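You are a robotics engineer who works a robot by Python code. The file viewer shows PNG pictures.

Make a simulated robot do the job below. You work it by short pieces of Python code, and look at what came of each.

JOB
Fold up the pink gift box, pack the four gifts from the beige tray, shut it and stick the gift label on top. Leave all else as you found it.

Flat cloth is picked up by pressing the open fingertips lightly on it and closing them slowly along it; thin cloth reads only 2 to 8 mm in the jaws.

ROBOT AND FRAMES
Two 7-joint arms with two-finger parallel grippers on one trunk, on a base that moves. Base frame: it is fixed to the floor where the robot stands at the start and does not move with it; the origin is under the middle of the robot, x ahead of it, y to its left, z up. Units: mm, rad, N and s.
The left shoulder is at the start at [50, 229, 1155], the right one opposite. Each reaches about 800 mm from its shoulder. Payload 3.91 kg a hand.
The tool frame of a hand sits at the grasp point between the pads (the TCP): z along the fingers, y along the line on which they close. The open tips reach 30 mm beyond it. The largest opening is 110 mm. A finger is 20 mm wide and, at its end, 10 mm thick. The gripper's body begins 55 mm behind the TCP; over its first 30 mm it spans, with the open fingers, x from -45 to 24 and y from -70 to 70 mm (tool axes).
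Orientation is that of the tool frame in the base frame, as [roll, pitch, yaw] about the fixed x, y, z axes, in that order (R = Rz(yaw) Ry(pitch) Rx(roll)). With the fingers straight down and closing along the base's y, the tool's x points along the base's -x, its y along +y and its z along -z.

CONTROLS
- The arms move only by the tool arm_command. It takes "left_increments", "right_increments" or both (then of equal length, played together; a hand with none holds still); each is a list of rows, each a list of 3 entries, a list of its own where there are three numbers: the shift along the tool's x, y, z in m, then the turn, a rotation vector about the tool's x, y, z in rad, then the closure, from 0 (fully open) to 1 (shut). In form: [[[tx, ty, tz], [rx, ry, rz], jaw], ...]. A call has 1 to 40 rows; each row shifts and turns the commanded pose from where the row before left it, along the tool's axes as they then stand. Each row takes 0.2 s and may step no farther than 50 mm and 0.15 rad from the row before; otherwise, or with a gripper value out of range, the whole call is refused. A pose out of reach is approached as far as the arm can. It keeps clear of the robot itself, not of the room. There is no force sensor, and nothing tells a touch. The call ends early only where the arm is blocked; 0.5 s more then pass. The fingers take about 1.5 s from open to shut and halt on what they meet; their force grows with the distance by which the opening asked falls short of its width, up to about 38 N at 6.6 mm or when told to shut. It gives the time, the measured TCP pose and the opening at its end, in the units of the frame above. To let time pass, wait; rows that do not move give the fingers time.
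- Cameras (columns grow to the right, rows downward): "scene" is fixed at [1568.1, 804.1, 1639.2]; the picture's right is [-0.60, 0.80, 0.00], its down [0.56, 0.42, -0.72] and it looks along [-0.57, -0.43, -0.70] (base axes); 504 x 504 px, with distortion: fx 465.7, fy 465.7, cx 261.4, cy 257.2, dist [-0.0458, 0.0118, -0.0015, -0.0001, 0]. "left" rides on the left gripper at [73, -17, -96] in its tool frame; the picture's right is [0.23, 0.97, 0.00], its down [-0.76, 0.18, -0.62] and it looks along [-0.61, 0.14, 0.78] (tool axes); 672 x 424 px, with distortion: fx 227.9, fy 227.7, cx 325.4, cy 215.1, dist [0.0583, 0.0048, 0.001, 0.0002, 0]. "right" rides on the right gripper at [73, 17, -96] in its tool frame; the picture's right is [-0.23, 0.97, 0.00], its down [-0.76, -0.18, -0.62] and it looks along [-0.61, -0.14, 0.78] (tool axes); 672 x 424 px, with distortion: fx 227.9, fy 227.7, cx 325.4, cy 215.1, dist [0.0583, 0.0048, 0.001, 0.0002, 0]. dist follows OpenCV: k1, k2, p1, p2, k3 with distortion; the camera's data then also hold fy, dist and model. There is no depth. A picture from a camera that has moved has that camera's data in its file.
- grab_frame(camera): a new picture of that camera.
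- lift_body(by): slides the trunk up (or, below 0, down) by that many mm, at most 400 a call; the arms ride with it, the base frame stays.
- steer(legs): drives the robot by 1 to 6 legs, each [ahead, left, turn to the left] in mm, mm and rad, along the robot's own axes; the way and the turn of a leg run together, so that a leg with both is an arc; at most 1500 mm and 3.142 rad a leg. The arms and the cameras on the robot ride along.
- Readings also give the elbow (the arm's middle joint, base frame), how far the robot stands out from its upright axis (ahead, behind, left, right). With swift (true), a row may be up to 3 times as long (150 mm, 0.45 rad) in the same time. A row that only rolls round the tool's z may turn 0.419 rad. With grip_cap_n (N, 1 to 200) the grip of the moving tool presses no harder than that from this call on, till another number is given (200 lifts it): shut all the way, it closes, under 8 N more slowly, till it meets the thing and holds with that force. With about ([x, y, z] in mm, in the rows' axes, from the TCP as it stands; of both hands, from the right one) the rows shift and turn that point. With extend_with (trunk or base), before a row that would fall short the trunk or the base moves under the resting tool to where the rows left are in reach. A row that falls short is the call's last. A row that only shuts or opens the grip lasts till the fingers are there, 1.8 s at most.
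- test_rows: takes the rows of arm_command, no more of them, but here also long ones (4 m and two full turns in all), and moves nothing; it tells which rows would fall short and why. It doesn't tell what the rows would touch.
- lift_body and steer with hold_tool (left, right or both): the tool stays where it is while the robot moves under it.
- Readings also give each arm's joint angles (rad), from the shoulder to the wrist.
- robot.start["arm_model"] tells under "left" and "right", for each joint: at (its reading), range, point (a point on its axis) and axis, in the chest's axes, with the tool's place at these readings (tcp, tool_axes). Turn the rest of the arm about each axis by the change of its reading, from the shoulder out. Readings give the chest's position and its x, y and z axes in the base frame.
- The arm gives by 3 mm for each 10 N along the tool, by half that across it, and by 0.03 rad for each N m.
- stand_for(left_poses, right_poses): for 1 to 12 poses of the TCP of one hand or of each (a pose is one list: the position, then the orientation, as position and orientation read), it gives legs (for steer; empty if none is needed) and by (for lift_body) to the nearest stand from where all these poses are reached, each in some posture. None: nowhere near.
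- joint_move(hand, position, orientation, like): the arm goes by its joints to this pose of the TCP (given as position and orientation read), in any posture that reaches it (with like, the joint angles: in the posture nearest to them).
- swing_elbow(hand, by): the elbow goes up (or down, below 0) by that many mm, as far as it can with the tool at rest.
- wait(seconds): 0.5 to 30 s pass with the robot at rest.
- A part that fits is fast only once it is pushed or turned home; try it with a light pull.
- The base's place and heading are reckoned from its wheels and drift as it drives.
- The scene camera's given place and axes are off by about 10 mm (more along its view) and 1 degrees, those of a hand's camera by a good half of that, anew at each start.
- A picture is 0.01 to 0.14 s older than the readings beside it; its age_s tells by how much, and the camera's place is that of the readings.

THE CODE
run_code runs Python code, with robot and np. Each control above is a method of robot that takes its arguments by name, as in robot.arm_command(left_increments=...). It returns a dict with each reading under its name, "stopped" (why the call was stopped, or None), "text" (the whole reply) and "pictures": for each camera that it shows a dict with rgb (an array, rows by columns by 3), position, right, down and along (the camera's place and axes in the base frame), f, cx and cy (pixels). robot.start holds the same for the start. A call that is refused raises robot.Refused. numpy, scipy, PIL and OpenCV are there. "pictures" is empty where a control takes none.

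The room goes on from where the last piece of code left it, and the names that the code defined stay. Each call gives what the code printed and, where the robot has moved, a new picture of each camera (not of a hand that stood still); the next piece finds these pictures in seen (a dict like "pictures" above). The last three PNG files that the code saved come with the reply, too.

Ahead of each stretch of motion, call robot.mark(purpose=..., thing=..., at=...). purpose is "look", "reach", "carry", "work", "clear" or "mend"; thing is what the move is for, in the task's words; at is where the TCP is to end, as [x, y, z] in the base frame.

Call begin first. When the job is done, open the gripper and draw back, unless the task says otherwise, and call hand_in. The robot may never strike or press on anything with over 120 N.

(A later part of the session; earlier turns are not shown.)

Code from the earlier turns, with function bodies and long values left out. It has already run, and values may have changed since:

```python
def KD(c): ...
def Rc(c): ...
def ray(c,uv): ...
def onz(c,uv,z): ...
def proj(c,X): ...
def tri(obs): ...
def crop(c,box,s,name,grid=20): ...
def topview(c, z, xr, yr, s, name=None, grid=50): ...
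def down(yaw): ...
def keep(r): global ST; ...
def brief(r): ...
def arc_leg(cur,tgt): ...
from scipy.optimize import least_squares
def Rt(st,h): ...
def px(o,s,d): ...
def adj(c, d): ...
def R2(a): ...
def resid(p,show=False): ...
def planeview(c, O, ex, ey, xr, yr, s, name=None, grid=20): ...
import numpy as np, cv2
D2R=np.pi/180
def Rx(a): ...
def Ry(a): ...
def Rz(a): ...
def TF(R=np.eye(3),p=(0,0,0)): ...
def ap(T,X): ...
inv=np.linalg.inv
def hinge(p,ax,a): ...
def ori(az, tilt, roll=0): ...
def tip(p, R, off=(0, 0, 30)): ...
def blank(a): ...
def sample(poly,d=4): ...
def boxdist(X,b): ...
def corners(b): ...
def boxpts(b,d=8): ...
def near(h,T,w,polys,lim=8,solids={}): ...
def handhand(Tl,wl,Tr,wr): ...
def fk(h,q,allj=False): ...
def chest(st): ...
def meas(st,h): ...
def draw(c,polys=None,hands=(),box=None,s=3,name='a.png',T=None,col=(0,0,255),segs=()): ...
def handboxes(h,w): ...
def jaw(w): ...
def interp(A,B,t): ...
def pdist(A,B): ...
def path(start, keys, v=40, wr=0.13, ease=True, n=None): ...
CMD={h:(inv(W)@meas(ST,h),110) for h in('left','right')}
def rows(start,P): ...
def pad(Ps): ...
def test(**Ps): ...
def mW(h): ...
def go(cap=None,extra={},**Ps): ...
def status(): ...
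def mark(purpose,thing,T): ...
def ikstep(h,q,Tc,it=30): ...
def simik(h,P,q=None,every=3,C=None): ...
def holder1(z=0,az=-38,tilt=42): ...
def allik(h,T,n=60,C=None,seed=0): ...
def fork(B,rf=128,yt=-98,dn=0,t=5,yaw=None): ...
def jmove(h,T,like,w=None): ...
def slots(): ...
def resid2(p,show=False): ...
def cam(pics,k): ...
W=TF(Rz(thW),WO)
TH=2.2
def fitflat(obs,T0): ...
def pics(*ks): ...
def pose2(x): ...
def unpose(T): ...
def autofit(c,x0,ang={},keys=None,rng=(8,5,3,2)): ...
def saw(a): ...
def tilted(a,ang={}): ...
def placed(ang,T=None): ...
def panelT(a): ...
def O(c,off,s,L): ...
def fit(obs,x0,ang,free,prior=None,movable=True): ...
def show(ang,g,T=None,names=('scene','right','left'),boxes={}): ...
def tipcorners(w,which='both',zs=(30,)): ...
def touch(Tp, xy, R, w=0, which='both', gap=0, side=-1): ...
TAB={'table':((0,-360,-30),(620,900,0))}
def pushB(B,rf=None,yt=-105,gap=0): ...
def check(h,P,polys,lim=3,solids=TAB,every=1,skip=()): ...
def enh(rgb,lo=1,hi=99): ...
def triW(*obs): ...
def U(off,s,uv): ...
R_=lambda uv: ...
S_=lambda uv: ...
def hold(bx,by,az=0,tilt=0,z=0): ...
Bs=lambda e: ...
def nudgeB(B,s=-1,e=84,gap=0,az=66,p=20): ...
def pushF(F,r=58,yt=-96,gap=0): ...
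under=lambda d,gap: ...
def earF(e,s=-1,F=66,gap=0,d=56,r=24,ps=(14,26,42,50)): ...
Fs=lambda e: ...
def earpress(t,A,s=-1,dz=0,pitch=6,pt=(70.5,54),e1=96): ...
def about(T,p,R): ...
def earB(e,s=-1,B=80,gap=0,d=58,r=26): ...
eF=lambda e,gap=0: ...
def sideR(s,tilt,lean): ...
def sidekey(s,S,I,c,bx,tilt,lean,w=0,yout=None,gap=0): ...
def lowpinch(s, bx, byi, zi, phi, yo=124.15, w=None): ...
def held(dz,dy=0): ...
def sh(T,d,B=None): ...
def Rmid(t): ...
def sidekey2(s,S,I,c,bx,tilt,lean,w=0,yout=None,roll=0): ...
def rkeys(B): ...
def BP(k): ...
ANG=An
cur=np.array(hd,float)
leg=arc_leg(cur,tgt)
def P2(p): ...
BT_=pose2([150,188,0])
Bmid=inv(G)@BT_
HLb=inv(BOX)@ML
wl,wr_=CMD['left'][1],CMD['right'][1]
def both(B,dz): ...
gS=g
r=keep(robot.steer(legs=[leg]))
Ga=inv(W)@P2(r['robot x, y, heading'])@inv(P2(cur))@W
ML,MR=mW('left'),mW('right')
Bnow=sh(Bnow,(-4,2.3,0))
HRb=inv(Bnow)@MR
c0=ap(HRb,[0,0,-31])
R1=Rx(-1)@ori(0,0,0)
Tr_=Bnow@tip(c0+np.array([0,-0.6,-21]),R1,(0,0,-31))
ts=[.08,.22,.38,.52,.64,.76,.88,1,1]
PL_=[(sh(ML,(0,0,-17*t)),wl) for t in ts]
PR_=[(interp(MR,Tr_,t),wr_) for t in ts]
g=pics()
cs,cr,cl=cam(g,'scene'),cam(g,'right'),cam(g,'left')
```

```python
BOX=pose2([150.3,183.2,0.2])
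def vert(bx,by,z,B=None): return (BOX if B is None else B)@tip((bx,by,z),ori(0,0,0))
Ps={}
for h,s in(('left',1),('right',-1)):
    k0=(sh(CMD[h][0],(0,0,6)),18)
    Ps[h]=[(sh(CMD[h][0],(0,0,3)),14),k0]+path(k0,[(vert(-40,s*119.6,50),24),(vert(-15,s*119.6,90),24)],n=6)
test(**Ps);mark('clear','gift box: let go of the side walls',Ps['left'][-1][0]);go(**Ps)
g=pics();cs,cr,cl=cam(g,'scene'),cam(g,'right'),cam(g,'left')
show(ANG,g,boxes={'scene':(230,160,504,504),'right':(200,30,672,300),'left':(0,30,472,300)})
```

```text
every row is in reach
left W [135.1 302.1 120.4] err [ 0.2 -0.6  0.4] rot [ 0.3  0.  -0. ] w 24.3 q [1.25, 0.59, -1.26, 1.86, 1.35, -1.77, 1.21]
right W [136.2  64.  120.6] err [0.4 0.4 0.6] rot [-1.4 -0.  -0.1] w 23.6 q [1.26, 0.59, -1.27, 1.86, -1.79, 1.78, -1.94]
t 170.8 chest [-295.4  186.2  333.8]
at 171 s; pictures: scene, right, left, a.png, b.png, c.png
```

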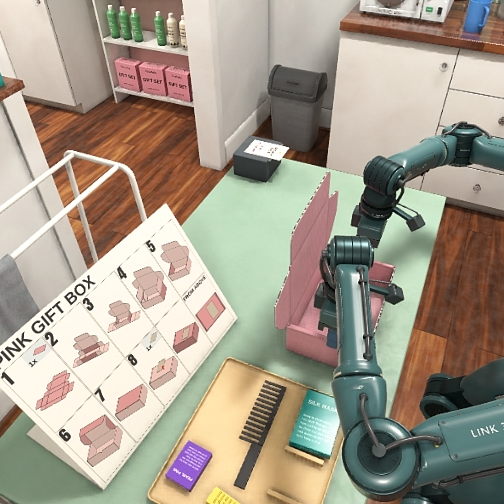

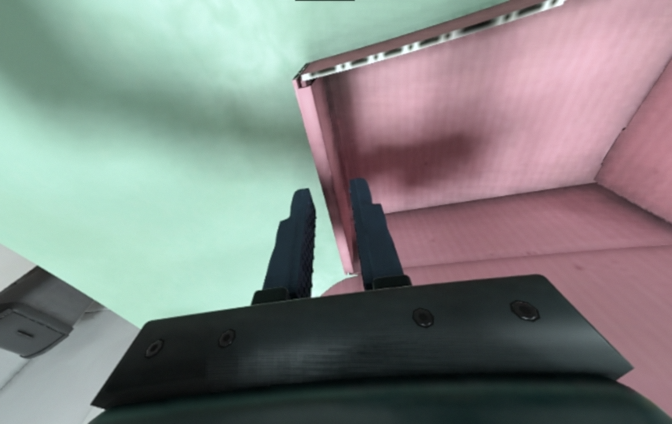

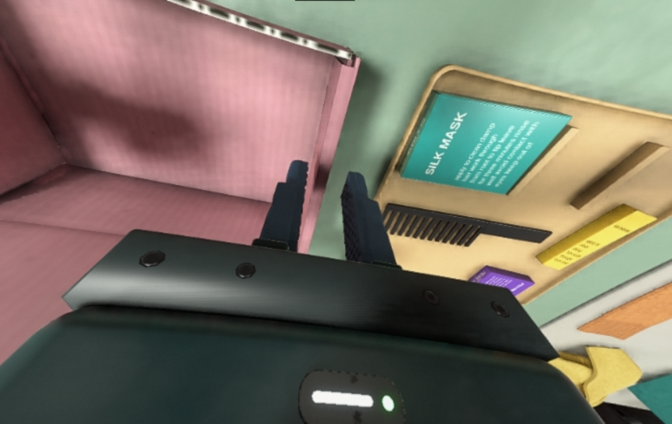

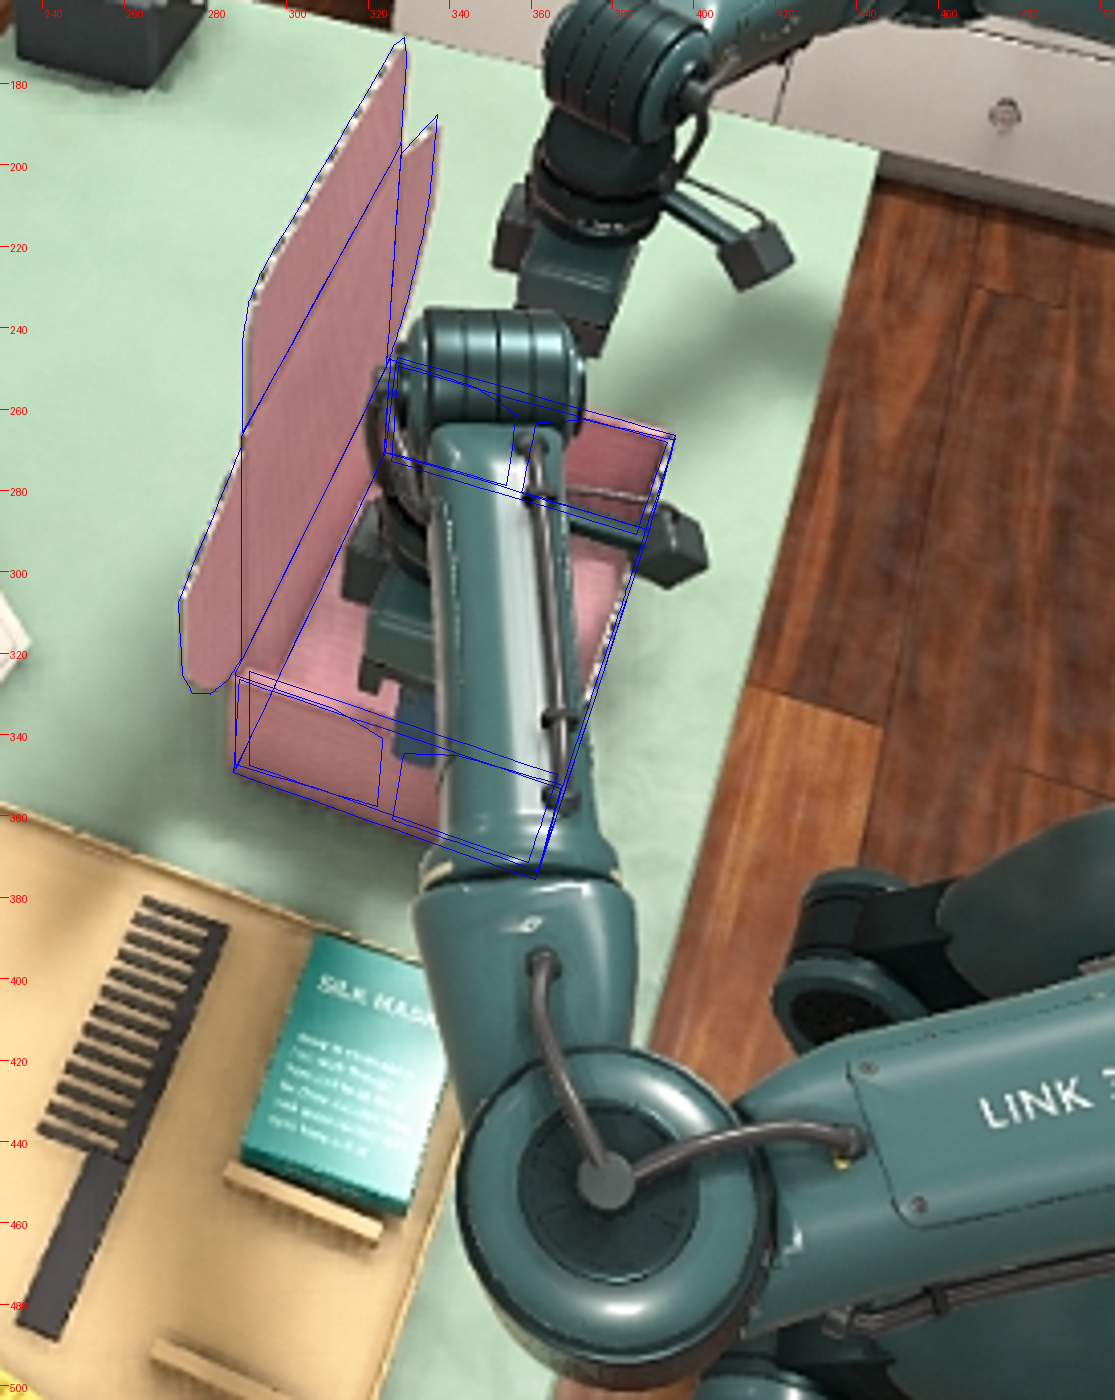

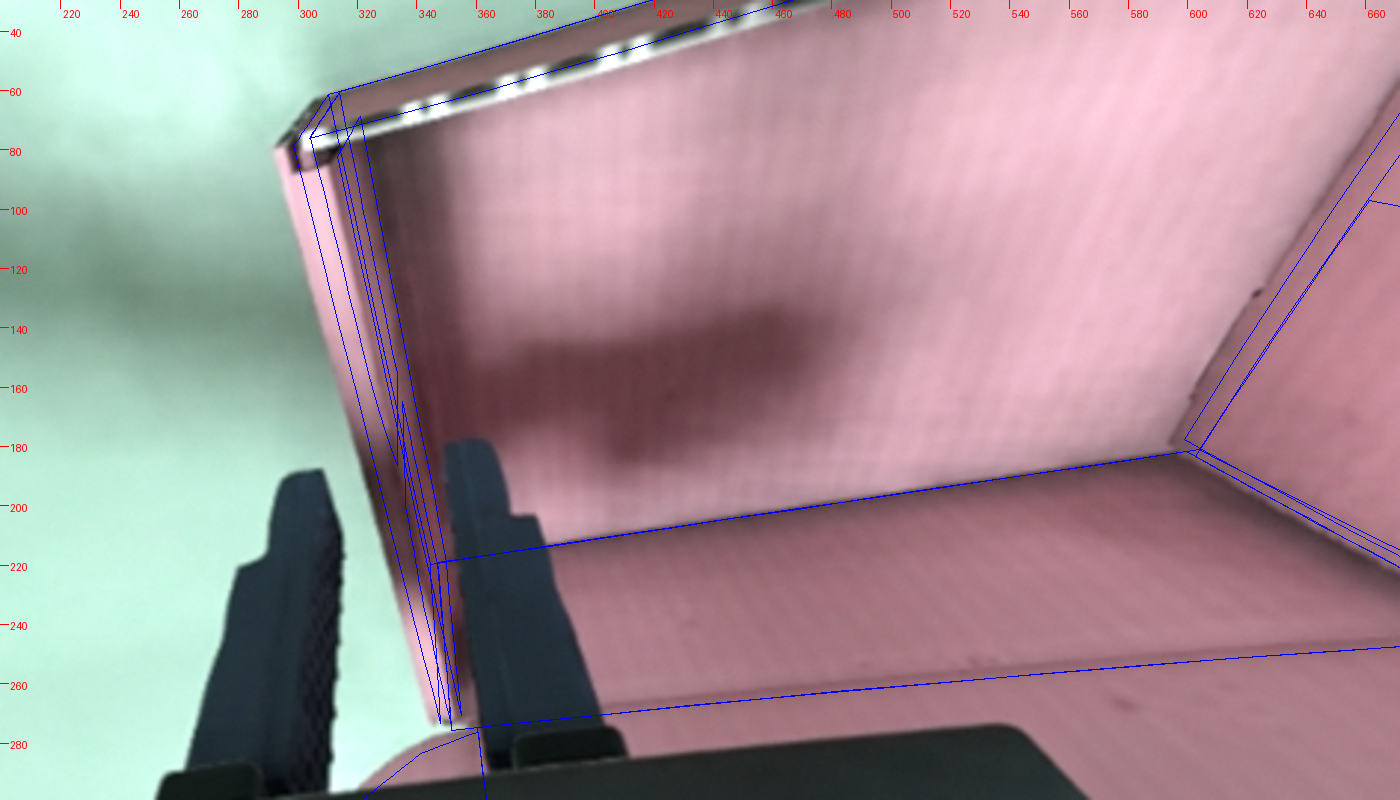

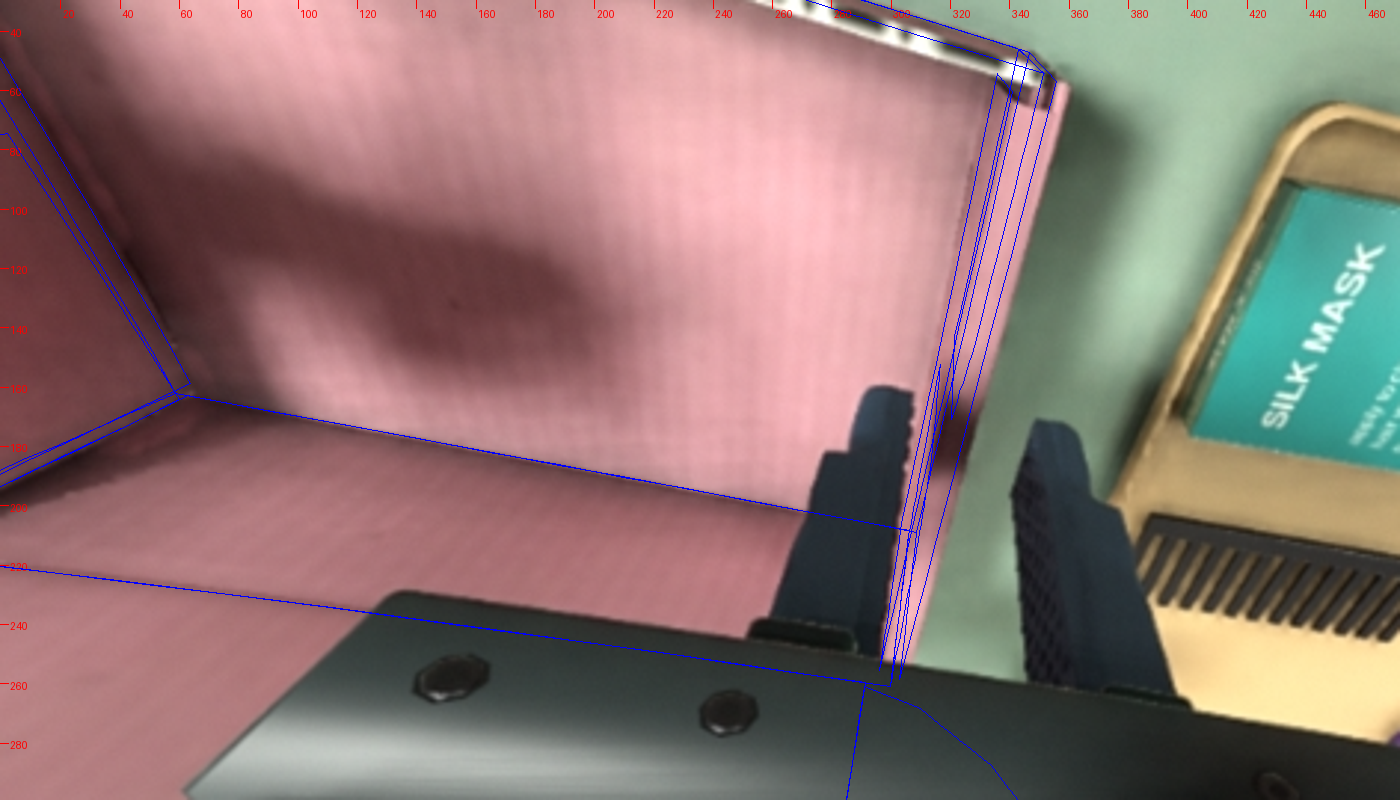

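```python
gT1=g
CMD['right']=(mW('right'),CMD['right'][1])
Ps={h:[(vert(-10,s*119.6,89),8),(vert(-6,s*119.6,86),0),(vert(-5,s*119.6,82),0),(vert(-5,s*119.6,77),0),(vert(-5,s*119.6,73.5),0),(vert(-5,s*119.6,73.5),0)] for h,s in(('left',1),('right',-1))}
test(**Ps);mark('work','gift box: press the inner walls\' tops down',Ps['left'][-1][0]);go(**Ps)
g=pics();cs,cr,cl=cam(g,'scene'),cam(g,'right'),cam(g,'left')
crop(cr,(270,30,400,200),7,'a.png');crop(cl,(280,15,410,190),7,'b.png')
```

```text
every row is in reach
left W [145.1 300.9 112.1] err [ 0.2 -1.9  8.6] rot [-0.3 -0.4 -0.1] w 0.2 q [1.24, 0.58, -1.26, 1.82, 1.32, -1.74, 1.18]
right W [143.8  64.  111.2] err [-1.9  0.4  7.7] rot [ 0.4 -0.4  0. ] w 0.3 q [1.24, 0.59, -1.27, 1.82, -1.81, 1.73, -1.98]
t 172.1 chest [-296.7  186.5  334.4]
at 172 s; pictures: scene, right, left, a.png, b.png
```

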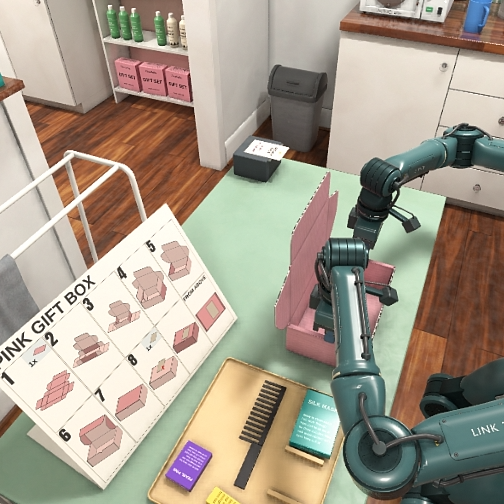

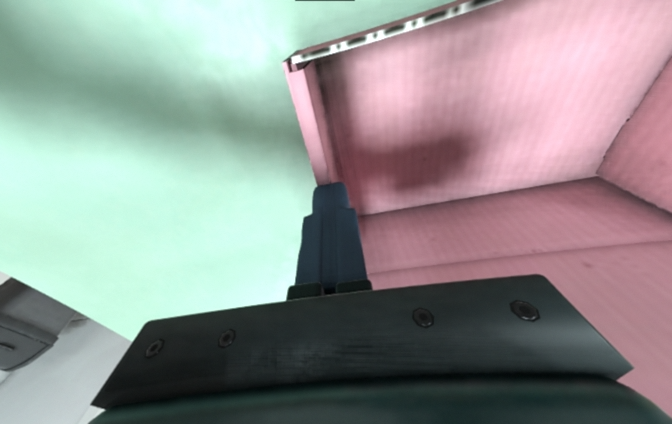

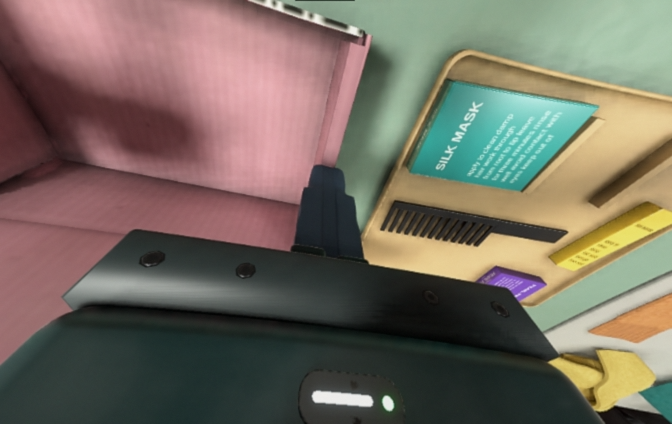

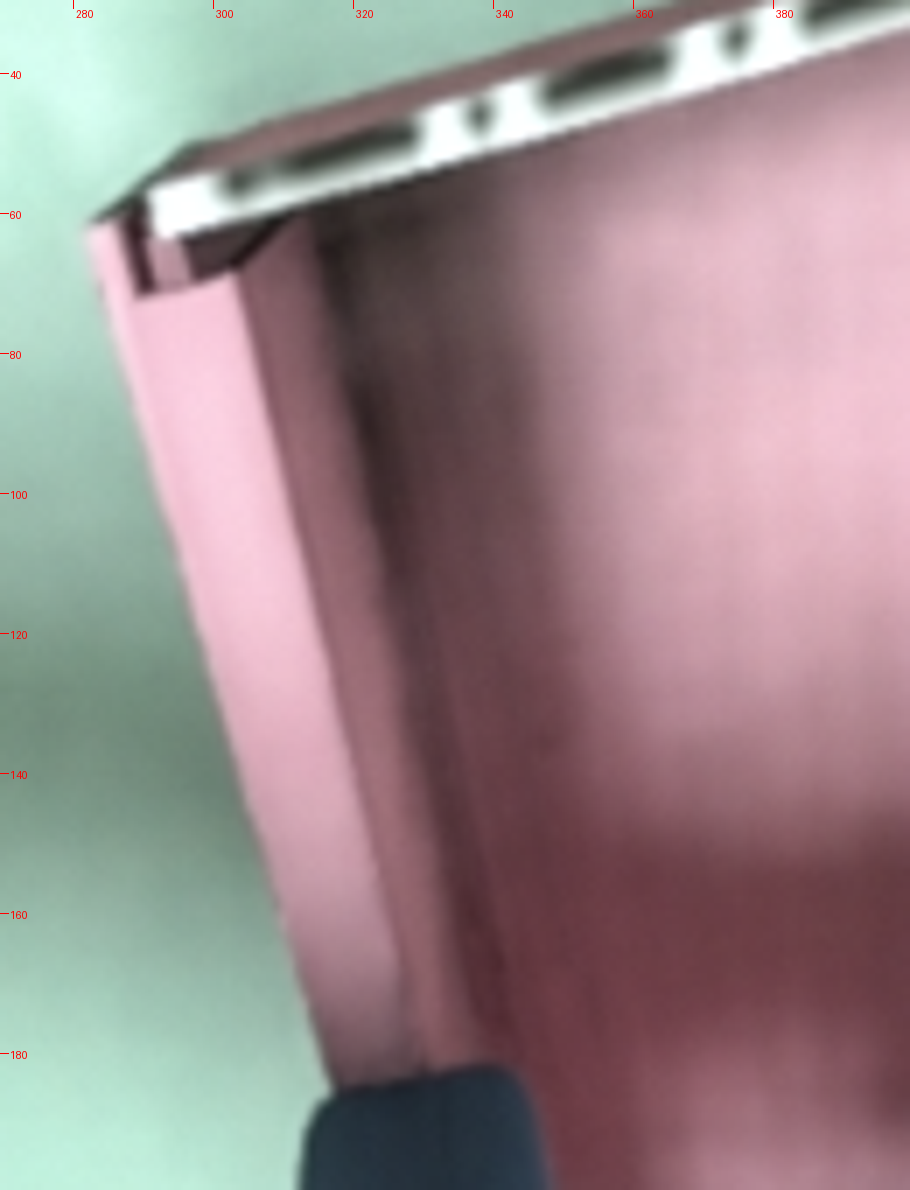

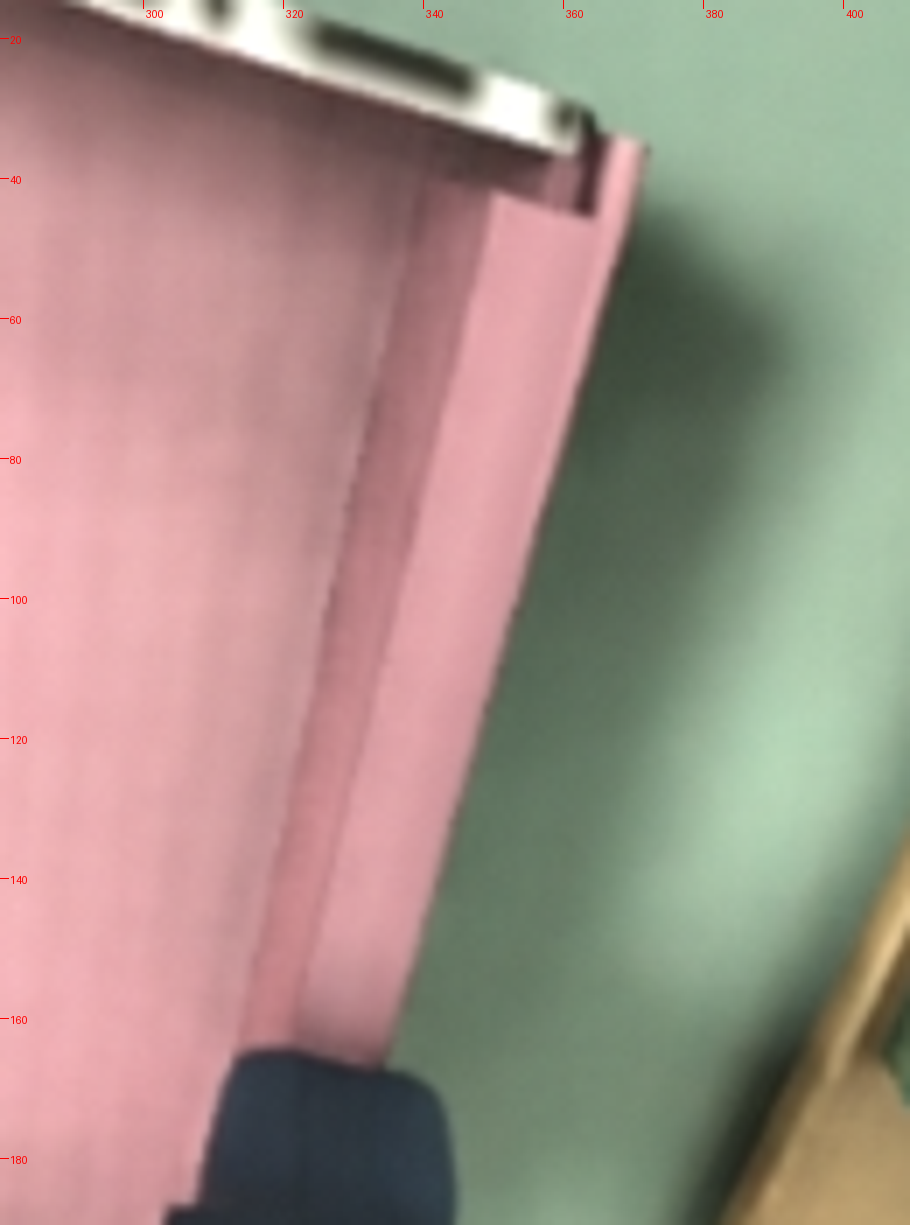

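```python
gT2=g
cT1=cam(gT1,'left');cT2=cam(gT2,'left')
crop(cT1,(370,50,672,320),4.6,'a.png');crop(cT2,(370,40,672,310),4.6,'b.png');crop(cam(gS,'scene'),(140,350,370,504),6,'c.png')
```

```text
at 172 s; pictures: a.png, b.png, c.png
```

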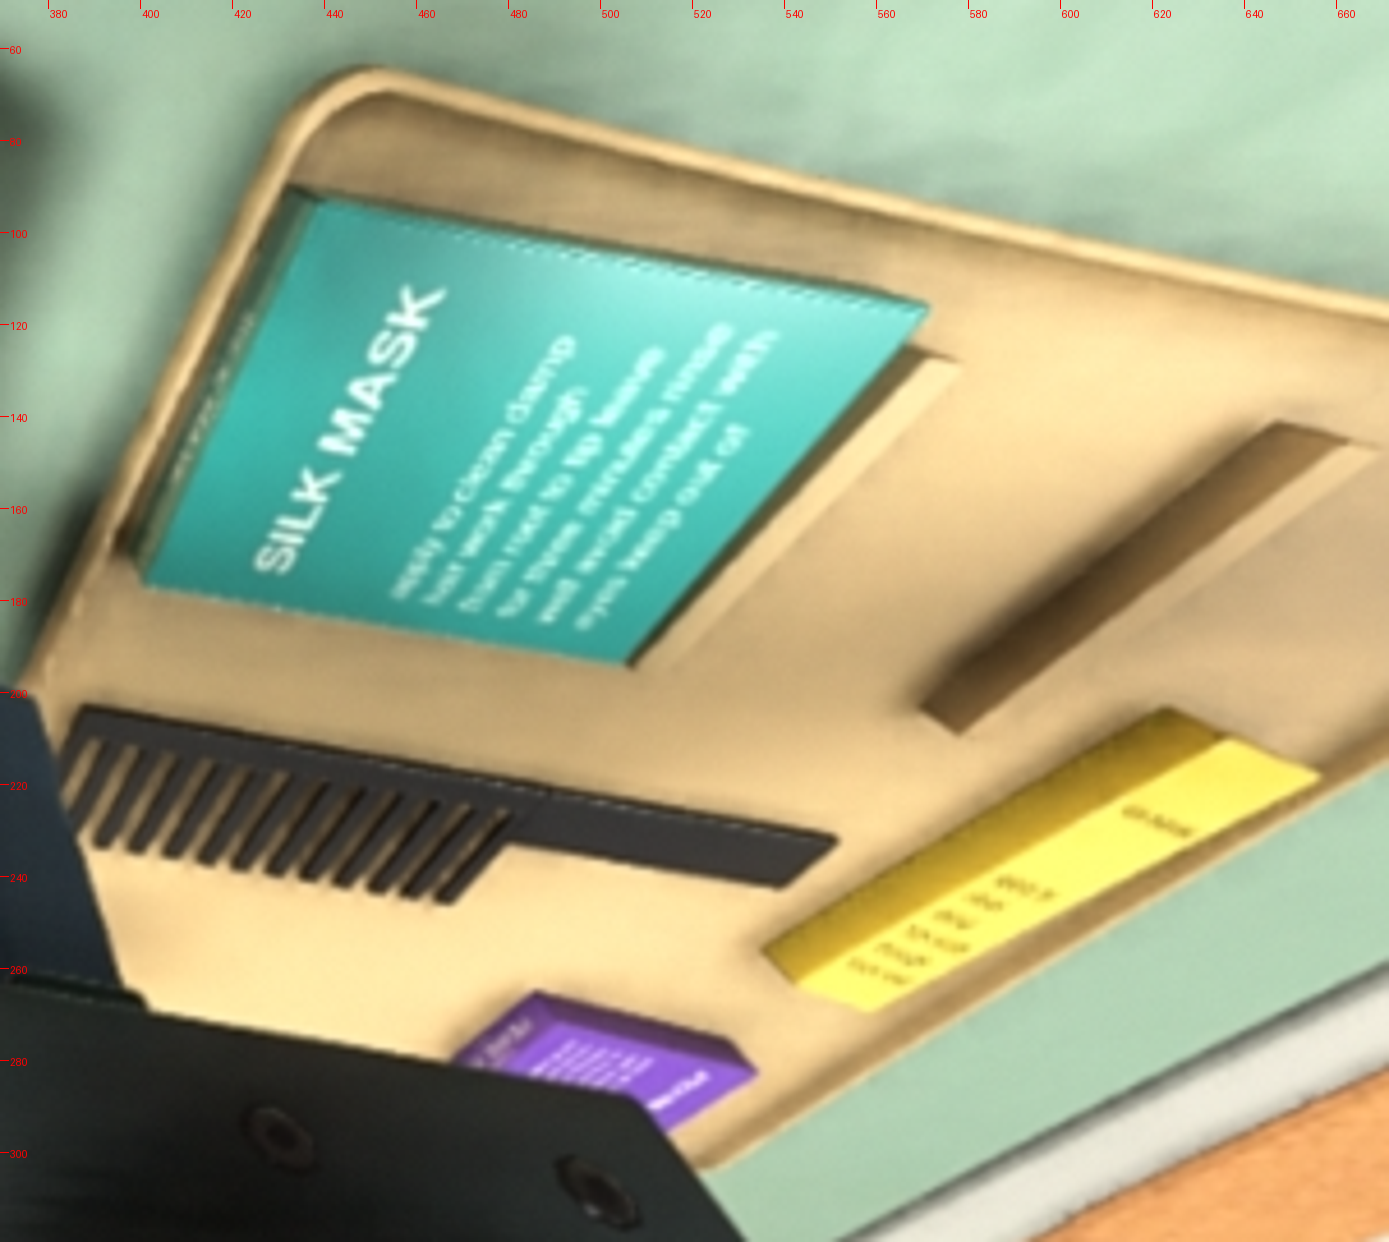

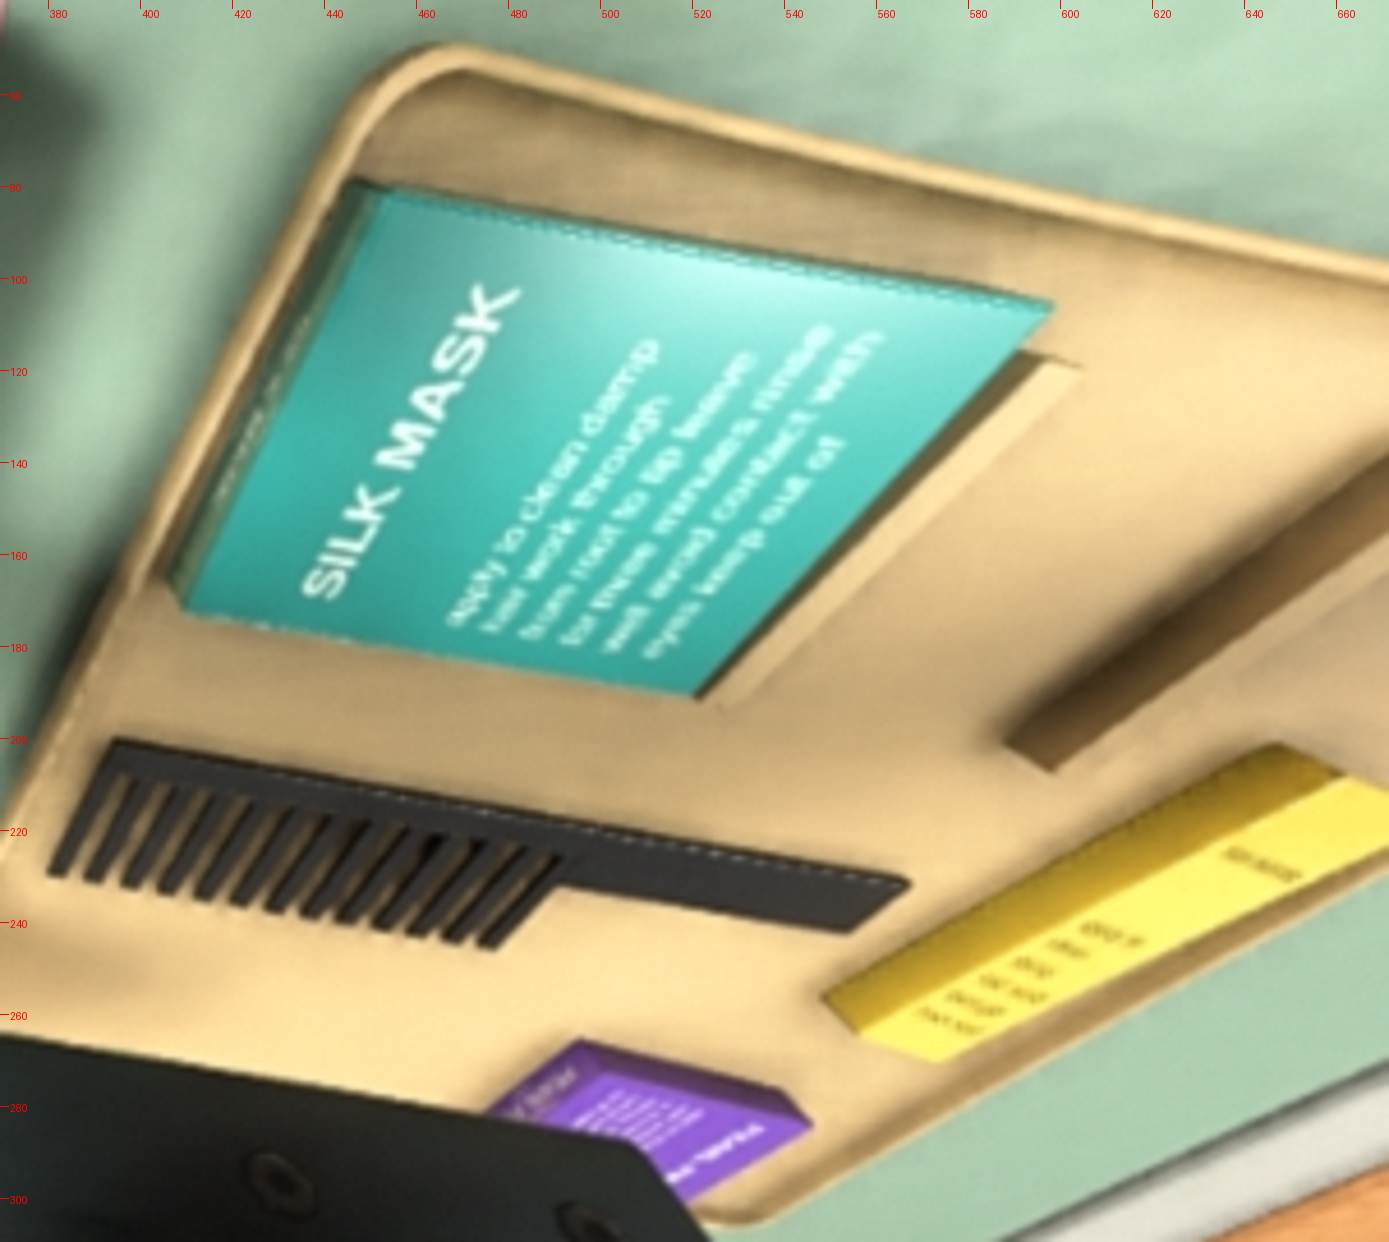

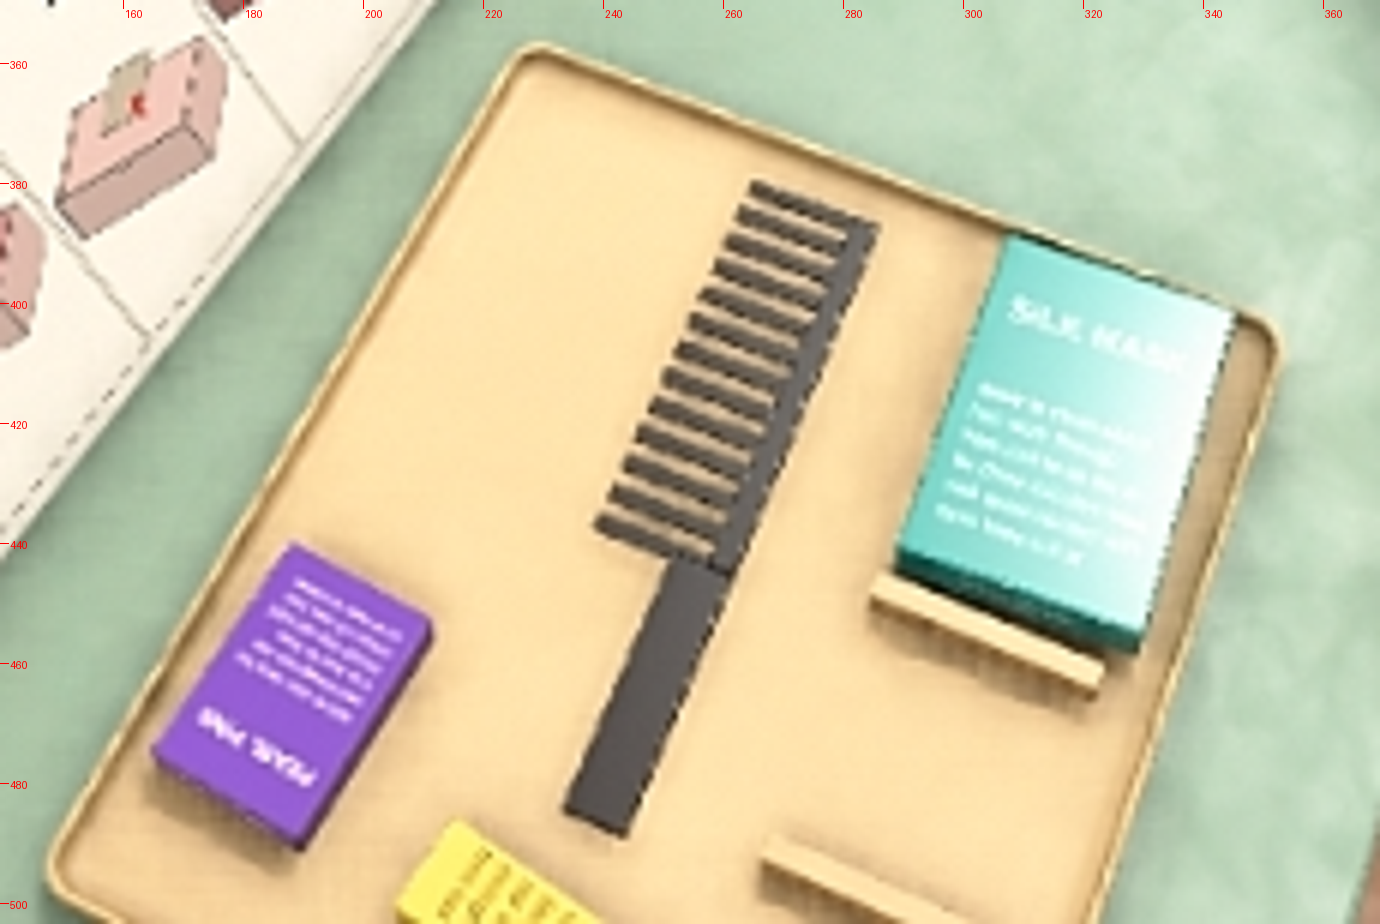

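```python
cS=cam(gS,'scene')
def OB(c,off,s,L): return [(c,n,sg,np.array([off[0]+uv[0]/s-.5,off[1]+uv[1]/s-.5])) for n,sg,uv in L]
GO=OB(cT1,(370,50),4.6,[('mask',(-1,-1,1),(322,203)),('mask',(-1,1,1),(930,308)),('mask',(1,1,1),(628,667)),('mask',(1,-1,1),(146,586)),('mask',(-1,-1,0),(287,185)),
('comb',(-1,-1,1),(85,708)),('comb',(-1,1,1),(838,840)),('comb',('h',1,1),(784,888)),
('yellow',(-1,-1,1),(1228,738)),('yellow',(-1,1,1),(1320,775)),('yellow',(1,1,1),(868,1012)),('yellow',(1,-1,1),(797,987)),('yellow',(-1,-1,0),(1165,706)),('yellow',(1,-1,0),(763,952)),
('pearl',(-1,-1,1),(553,1022)),('pearl',(-1,1,1),(758,1073)),('pearl',(-1,-1,0),(535,991)),('pearl',(-1,1,0),(730,1040))])
GO+=OB(cT2,(370,40),4.6,[('mask',(-1,-1,1),(385,195)),('mask',(-1,1,1),(1055,305)),('mask',(1,1,1),(695,698)),('mask',(1,-1,1),(186,610)),('mask',(-1,-1,0),(348,178)),
('comb',(-1,-1,1),(115,742)),('comb',(-1,1,1),(912,884)),('comb',('h',1,1),(850,935)),('comb',(1,-1,1),(48,876)),
('yellow',(-1,-1,1),(1345,775)),('yellow',(1,1,1),(935,1063)),('yellow',(1,-1,1),(858,1036)),('yellow',(-1,-1,0),(1277,742)),('yellow',(1,-1,0),(822,998)),
('pearl',(-1,-1,1),(598,1072)),('pearl',(-1,1,1),(815,1125)),('pearl',(-1,-1,0),(580,1040)),('pearl',(-1,1,0),(782,1090))])
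GO+=OB(cS,(140,350),6,[('mask',(1,-1,1),(1007,235)),('mask',(-1,-1,1),(1237,313)),('mask',(-1,1,1),(1144,630)),('mask',(1,1,1),(897,548)),('mask',(-1,1,0),(1138,655)),
('comb',(-1,-1,1),(878,225)),('comb',(1,-1,1),(752,180)),('comb',(-1,1,1),(627,833)),('comb',('h',1,1),(564,806)),
('pearl',(1,-1,1),(292,540)),('pearl',(-1,-1,1),(432,615)),('pearl',(-1,1,1),(300,826)),('pearl',(1,1,1),(153,750)),('pearl',(-1,1,0),(301,852)),
('yellow',(1,-1,1),(453,820)),('yellow',(1,1,1),(396,900))])
GN=['mask','comb','yellow','pearl']
G0=np.array([[118,440,0,78,110,25],[215,500,0,45,205,8],[185,650,0,100,30,22],[295,612,0,50,70,20]],float)
def gpt(p,sg,z0,hw):
    x=-p[3]/2+hw if sg[0]=='h' else sg[0]*p[3]/2
    return ap(pose2(p[:3]),[x,sg[1]*p[4]/2,p[5] if sg[2] else z0])
def gfit(GO,G0,zprior=(3,.5)):
    def f(x):
        Gp=x[:24].reshape(4,6);z0,hw=x[24:26];r=[]
        for c,n,sg,uv in GO:
            p=np.ravel(gpt(Gp[GN.index(n)],sg,z0,hw))
            if c is cS: p=p+np.r_[x[26:28],0]
            r.append(proj(c,ap(W,p))[0]-uv)
        return np.r_[np.concatenate(r),(z0-zprior[0])*zprior[1],x[26:28]*.1,(x[:24]-G0.ravel())*.002]
    s=least_squares(f,np.r_[G0.ravel(),3,20,0,0],loss='soft_l1');print(s.x[:24].reshape(4,6),s.x[24:],'rms',np.sqrt(np.mean(s.fun[:2*len(GO)]**2)));return s.x[:24].reshape(4,6),s.x[24:]
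GP,GX=gfit(GO,G0)
for nm,uv1,uv2 in[('bar1 far top',(660,675),(872,590)),('bar2 far top',(958,735),(765,850))]:
    print(nm,triW((cT1,np.array([370+uv1[0]/4.6,50+uv1[1]/4.6])-.5),(cS,np.array([140+uv2[0]/6,350+uv2[1]/6])-.5)))
```

```text
[[116.4 439.4   2.9  73.9 109.9  17.7]
 [216.3 495.8   1.4  44.7 204.8   6. ]
 [189.7 636.3  -9.3  94.8  26.4  16.4]
 [292.9 600.7  -4.1  48.6  69.4  15.6]] [ 3.8 18.1  0.6 -3.1] rms 0.6148844419004534
bar1 far top (array([152.6, 507.6,  16.5]), [array([-0.7,  0.7]), array([0.4, 0.3])])
bar2 far top (array([153.4, 585. ,  13. ]), [array([-0.2,  0.1]), array([0.1, 0.1])])
at 172 s; pictures: none, as the robot has not moved
```

```python
print(np.round(robot.start['arm_model']['left']['range'],2).tolist());print(np.round(robot.start['arm_model']['right']['range'],2).tolist())
ANG=dict(ANG,Sl=90,Sr=90,Il=180,Ir=180,eFl=90,eFr=90,eBl=90,eBr=90,Dl=0,Dr=0,T=0,F=89.5,B=88,L=0)
def flapgrip(s,D,L,al=45,d0=100,e0=38,back=0,B=None,camup=True,a=None):
    n='Dl' if s>0 else 'Dr';Tp=panelT(dict(ANG if a is None else a,L=L,**{n:D}))[n]
    ca,sa=np.cos(al*D2R),np.sin(al*D2R)
    z=-np.array([ca,s*sa,0]);x=np.array([sa,-s*ca,0])*(1 if camup else -1);y=np.cross(z,x)
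    p=np.array([157.5+d0,s*(112+e0),TH/2])-z*back
    return (BOX if B is None else B)@Tp@tip(p,np.c_[x,y,z])
FK=[(0,0),(30,1),(60,3),(85,6),(94,12),(94,25),(93,38),(92,52)]
for h,s in(('left',1),('right',-1)):
    ks=[(flapgrip(s,D,L),2) for D,L in FK]
    print(h);Q=allik(h,ks[0][0],n=40)
    Q=np.array([q if np.ndim(q)==1 else q[0] for q in Q]);U=np.unique(Q.round(1),axis=0);print(U)
    for (T,w),(D,L) in zip(ks,FK): print(D,L,T[:3,3],near(h,T,w,{k:v for k,v in placed(dict(ANG,L=L,Dl=D,Dr=D,T=55)).items() if k not in('Dl','Dr')},25,TAB))
```

```text
[[-1.15, 2.97], [-0.4, 2.57], [-2.57, 2.57], [0.03, 2.51], [-2.86, 2.86], [-2.01, 2.01], [-3.0, 3.0]]
[[-1.15, 2.97], [-0.4, 2.57], [-2.57, 2.57], [0.03, 2.51], [-2.86, 2.86], [-2.01, 2.01], [-3.0, 3.0]]
left
[[-1.1  2.5  0.7  1.4 -0.2  1.  -1.5]
 [-1.   2.5  0.7  1.4 -0.1  1.  -1.6]
 [ 1.   0.6 -0.6  1.4 -1.5  1.7 -0.9]
 [ 1.   0.6 -0.6  1.4  1.7 -1.6  2.2]
 [ 1.   0.6 -0.5  1.4 -1.5  1.7 -0.9]
 [ 1.   0.6 -0.5  1.4  1.6 -1.7  2.2]
 [ 1.   0.7 -0.7  1.4  1.7 -1.6  2.2]
 [ 1.1  0.7 -0.8  1.4 -1.3  1.5 -0.9]
 [ 1.1  0.7 -0.7  1.4  1.8 -1.6  2.2]
 [ 1.2  0.8 -1.   1.4 -1.2  1.5 -1. ]
 [ 1.2  0.8 -1.   1.4  2.  -1.4  2.1]
 [ 1.8  0.8 -1.9  1.4 -0.6  1.1 -1.3]
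 [ 2.  -0.4  2.3  1.4  1.5  1.7 -2.4]
 [ 2.  -0.4  2.3  1.4  1.6  1.7 -2.4]
 [ 2.  -0.3  2.4  1.4 -1.6 -1.7  0.8]
 [ 2.   0.7 -2.2  1.4 -0.4  1.  -1.4]
 [ 2.1 -0.3  2.4  1.4 -1.6 -1.7  0.8]
 [ 2.1 -0.3  2.4  1.4  1.5  1.7 -2.4]]
0 0 [235.7 354.7 200.7] {}
30 1 [204.  346.7 201.3] {}
60 3 [178.2 324.9 199.9] {}
85 6 [164.3 300.4 196.4] {}
94 12 [152.4 291.1 188.7] {'body:T': 23.8}
94 25 [129.9 291.  168. ] {'body:T': 23.8}
93 38 [112.6 292.  142.9] {'body:T': 24.7}
92 52 [100.8 293.  112.1] {'f+r:F': 20.3, 'f+c:F': 17.9, 'f-r:F': 20.0, 'f-c:F': 17.7, 'body:F': 21.2, 'f+r:eFl': 24.5, 'f+c:eFl': 22.5, 'f-r:eFl': 21.0, 'f-c:eFl': 18.6, 'body:eFl': 22.7, 'f+c:Sl': 24.1, 'f-t:Sl': 23.8, 'f-r:Sl': 20.5, 'f-c:Sl': 18.4, 'body:Sl': 23.3, 'f+r:Il': 22.7, 'f+c:Il': 21.7, 'f-t:Il': 23.8, 'f-r:Il': 20.9, 'f-c:Il': 19.8}
right
[[-1.1  2.5  0.7  1.4 -0.2  1.  -1.6]
 [-1.1  2.5  0.7  1.4 -0.1  1.  -1.6]
 [ 1.   0.6 -0.6  1.4 -1.5  1.7 -1. ]
 [ 1.   0.6 -0.6  1.4  1.6 -1.7  2.2]
 [ 1.   0.6 -0.6  1.4  1.7 -1.7  2.2]
 [ 1.   0.6 -0.5  1.4 -1.5  1.7 -1. ]
 [ 1.1  0.6 -0.7  1.4  1.7 -1.6  2.2]
 [ 1.1  0.7 -0.8  1.4 -1.3  1.6 -1. ]
 [ 1.1  0.7 -0.7  1.4  1.8 -1.6  2.2]
 [ 1.2  0.7 -1.   1.4 -1.2  1.5 -1. ]
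 [ 1.2  0.8 -1.   1.4  2.  -1.4  2.1]
 [ 1.8  0.8 -1.9  1.4 -0.6  1.1 -1.3]
 [ 2.  -0.4  2.3  1.4  1.5  1.7 -2.4]
 [ 2.  -0.4  2.3  1.4  1.6  1.8 -2.4]
 [ 2.  -0.3  2.3  1.4  1.5  1.7 -2.4]
 [ 2.  -0.3  2.4  1.4 -1.6 -1.7  0.8]
 [ 2.  -0.3  2.4  1.4  1.5  1.7 -2.4]
 [ 2.   0.7 -2.2  1.4 -0.4  1.  -1.4]]
0 0 [236.9  12.3 200.7] {}
30 1 [205.1  20.1 201.3] {}
60 3 [179.1  41.7 199.9] {}
85 6 [165.1  66.1 196.4] {}
94 12 [153.2  75.3 188.7] {'body:T': 23.8}
94 25 [130.7  75.3 168. ] {'body:T': 23.8}
93 38 [113.3  74.2 142.9] {'body:T': 24.7}
92 52 [101.5  73.1 112.1] {'f+r:F': 20.0, 'f+c:F': 17.7, 'f-r:F': 20.3, 'f-c:F': 17.9, 'body:F': 21.2, 'f+r:eFr': 21.0, 'f+c:eFr': 18.6, 'f-r:eFr': 24.5, 'f-c:eFr': 22.5, 'body:eFr': 22.7, 'f+t:Sr': 23.8, 'f+r:Sr': 20.5, 'f+c:Sr': 18.4, 'f-c:Sr': 24.1, 'body:Sr': 23.3, 'f+t:Ir': 23.8, 'f+r:Ir': 20.9, 'f+c:Ir': 19.8, 'f-r:Ir': 22.7, 'f-c:Ir': 21.7}
at 172 s; pictures: none, as the robot has not moved
```

```python
for h,s,q0 in(('left',1,[1.2,.8,-1,1.4,2,-1.4,2.1]),('right',-1,[1.2,.75,-1,1.4,-1.2,1.5,-1])):
    ks=[(flapgrip(s,D,L),2) for D,L in FK];P=path(ks[0],ks[1:],v=15,wr=0.1);print(h,len(P));simik(h,P,q=q0,every=3)
```

```text
left 25
0 [1.22, 0.81, -1.03, 1.46, 1.94, -1.37, 2.21] 0.0 0.0 el [267. 441. -68.]
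3 [1.19, 0.95, -1.05, 1.75, 1.78, -1.13, 2.61] 0.0 0.0 el [235. 470. -64.]
6 [1.17, 1.02, -1.08, 1.99, 1.46, -1.01, 3.0] 0.0 0.13 el [218. 483. -61.]
9 [0.52, 0.16, -0.11, 2.17, 0.59, -1.86, 3.0] 0.2 0.02 el [ 218.  277. -257.]
12 [0.4, -0.27, -0.08, 2.28, -0.05, -1.9, 2.87] 0.0 0.0 el [ 186.  145. -267.]
15 [0.26, -0.4, -0.26, 2.31, -0.46, -1.72, 3.0] 4.8 0.03 el [ 141.  103. -269.]
16 [0.17, -0.4, -0.32, 2.32, -0.58, -1.6, 3.0] 14.0 0.12 el [ 115.  102. -276.]
17 [0.03, -0.4, -0.37, 2.35, -0.64, -1.43, 3.0] 16.8 0.18 el [  78.  101. -282.]
18 [-0.13, -0.4, -0.4, 2.39, -0.64, -1.21, 3.0] 14.9 0.19 el [  32.  101. -282.]
19 [-0.29, -0.4, -0.41, 2.4, -0.61, -0.97, 3.0] 13.9 0.18 el [ -12.  101. -276.]
20 [-0.42, -0.4, -0.39, 2.39, -0.55, -0.72, 3.0] 13.4 0.15 el [ -48.  101. -265.]
21 [-0.52, -0.4, -0.36, 2.36, -0.46, -0.49, 2.99] 12.8 0.1 el [ -75.  101. -254.]
22 [-0.58, -0.4, -0.32, 2.31, -0.29, -0.27, 2.88] 11.7 0.1 el [ -90.  102. -247.]
23 [-0.6, -0.4, -0.28, 2.24, -0.11, -0.08, 2.76] 5.2 0.04 el [ -94.  103. -245.]
24 [-0.6, -0.4, -0.27, 2.2, -0.0, 0.01, 2.69] 0.1 0.0 el [ -93.  103. -245.]
right 25
0 [1.19, 0.78, -0.98, 1.43, -1.22, 1.41, -0.95] 0.0 0.0 el [ 269. -436.  -75.]
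3 [1.15, 0.92, -0.99, 1.73, -1.38, 1.17, -0.55] 0.0 0.0 el [ 237. -466.  -73.]
6 [1.14, 1.01, -1.04, 1.97, -1.67, 1.02, -0.05] 0.0 0.0 el [ 218. -482.  -65.]
9 [1.15, 0.99, -1.09, 2.16, -2.06, 1.09, 0.51] 0.0 0.0 el [ 221. -479.  -67.]
12 [1.14, 0.87, -1.13, 2.27, -2.39, 1.35, 0.96] 0.0 0.0 el [ 247. -455.  -80.]
15 [1.18, 0.71, -1.25, 2.31, -2.63, 1.65, 1.33] 0.0 0.0 el [ 283. -415.  -88.]
18 [1.54, 0.61, -1.87, 2.39, -2.86, 1.73, 1.9] 3.2 0.02 el [ 315. -391.  -13.]
19 [1.78, 0.44, -2.22, 2.41, -2.86, 1.76, 2.25] 6.5 0.03 el [ 333. -347.   49.]
21 [1.9, 0.02, -2.57, 2.37, -2.86, 1.93, 2.77] 9.2 0.03 el [ 349. -225.   84.]
22 [1.82, -0.07, -2.57, 2.32, -2.86, 2.01, 2.86] 30.0 0.11 el [ 353. -197.   60.]
23 [1.74, -0.14, -2.57, 2.26, -2.86, 2.01, 2.91] 56.7 0.26 el [ 354. -175.   34.]
24 [1.69, -0.17, -2.57, 2.24, -2.86, 2.01, 2.93] 70.7 0.33 el [ 353. -165.   20.]
at 172 s; pictures: none, as the robot has not moved
```

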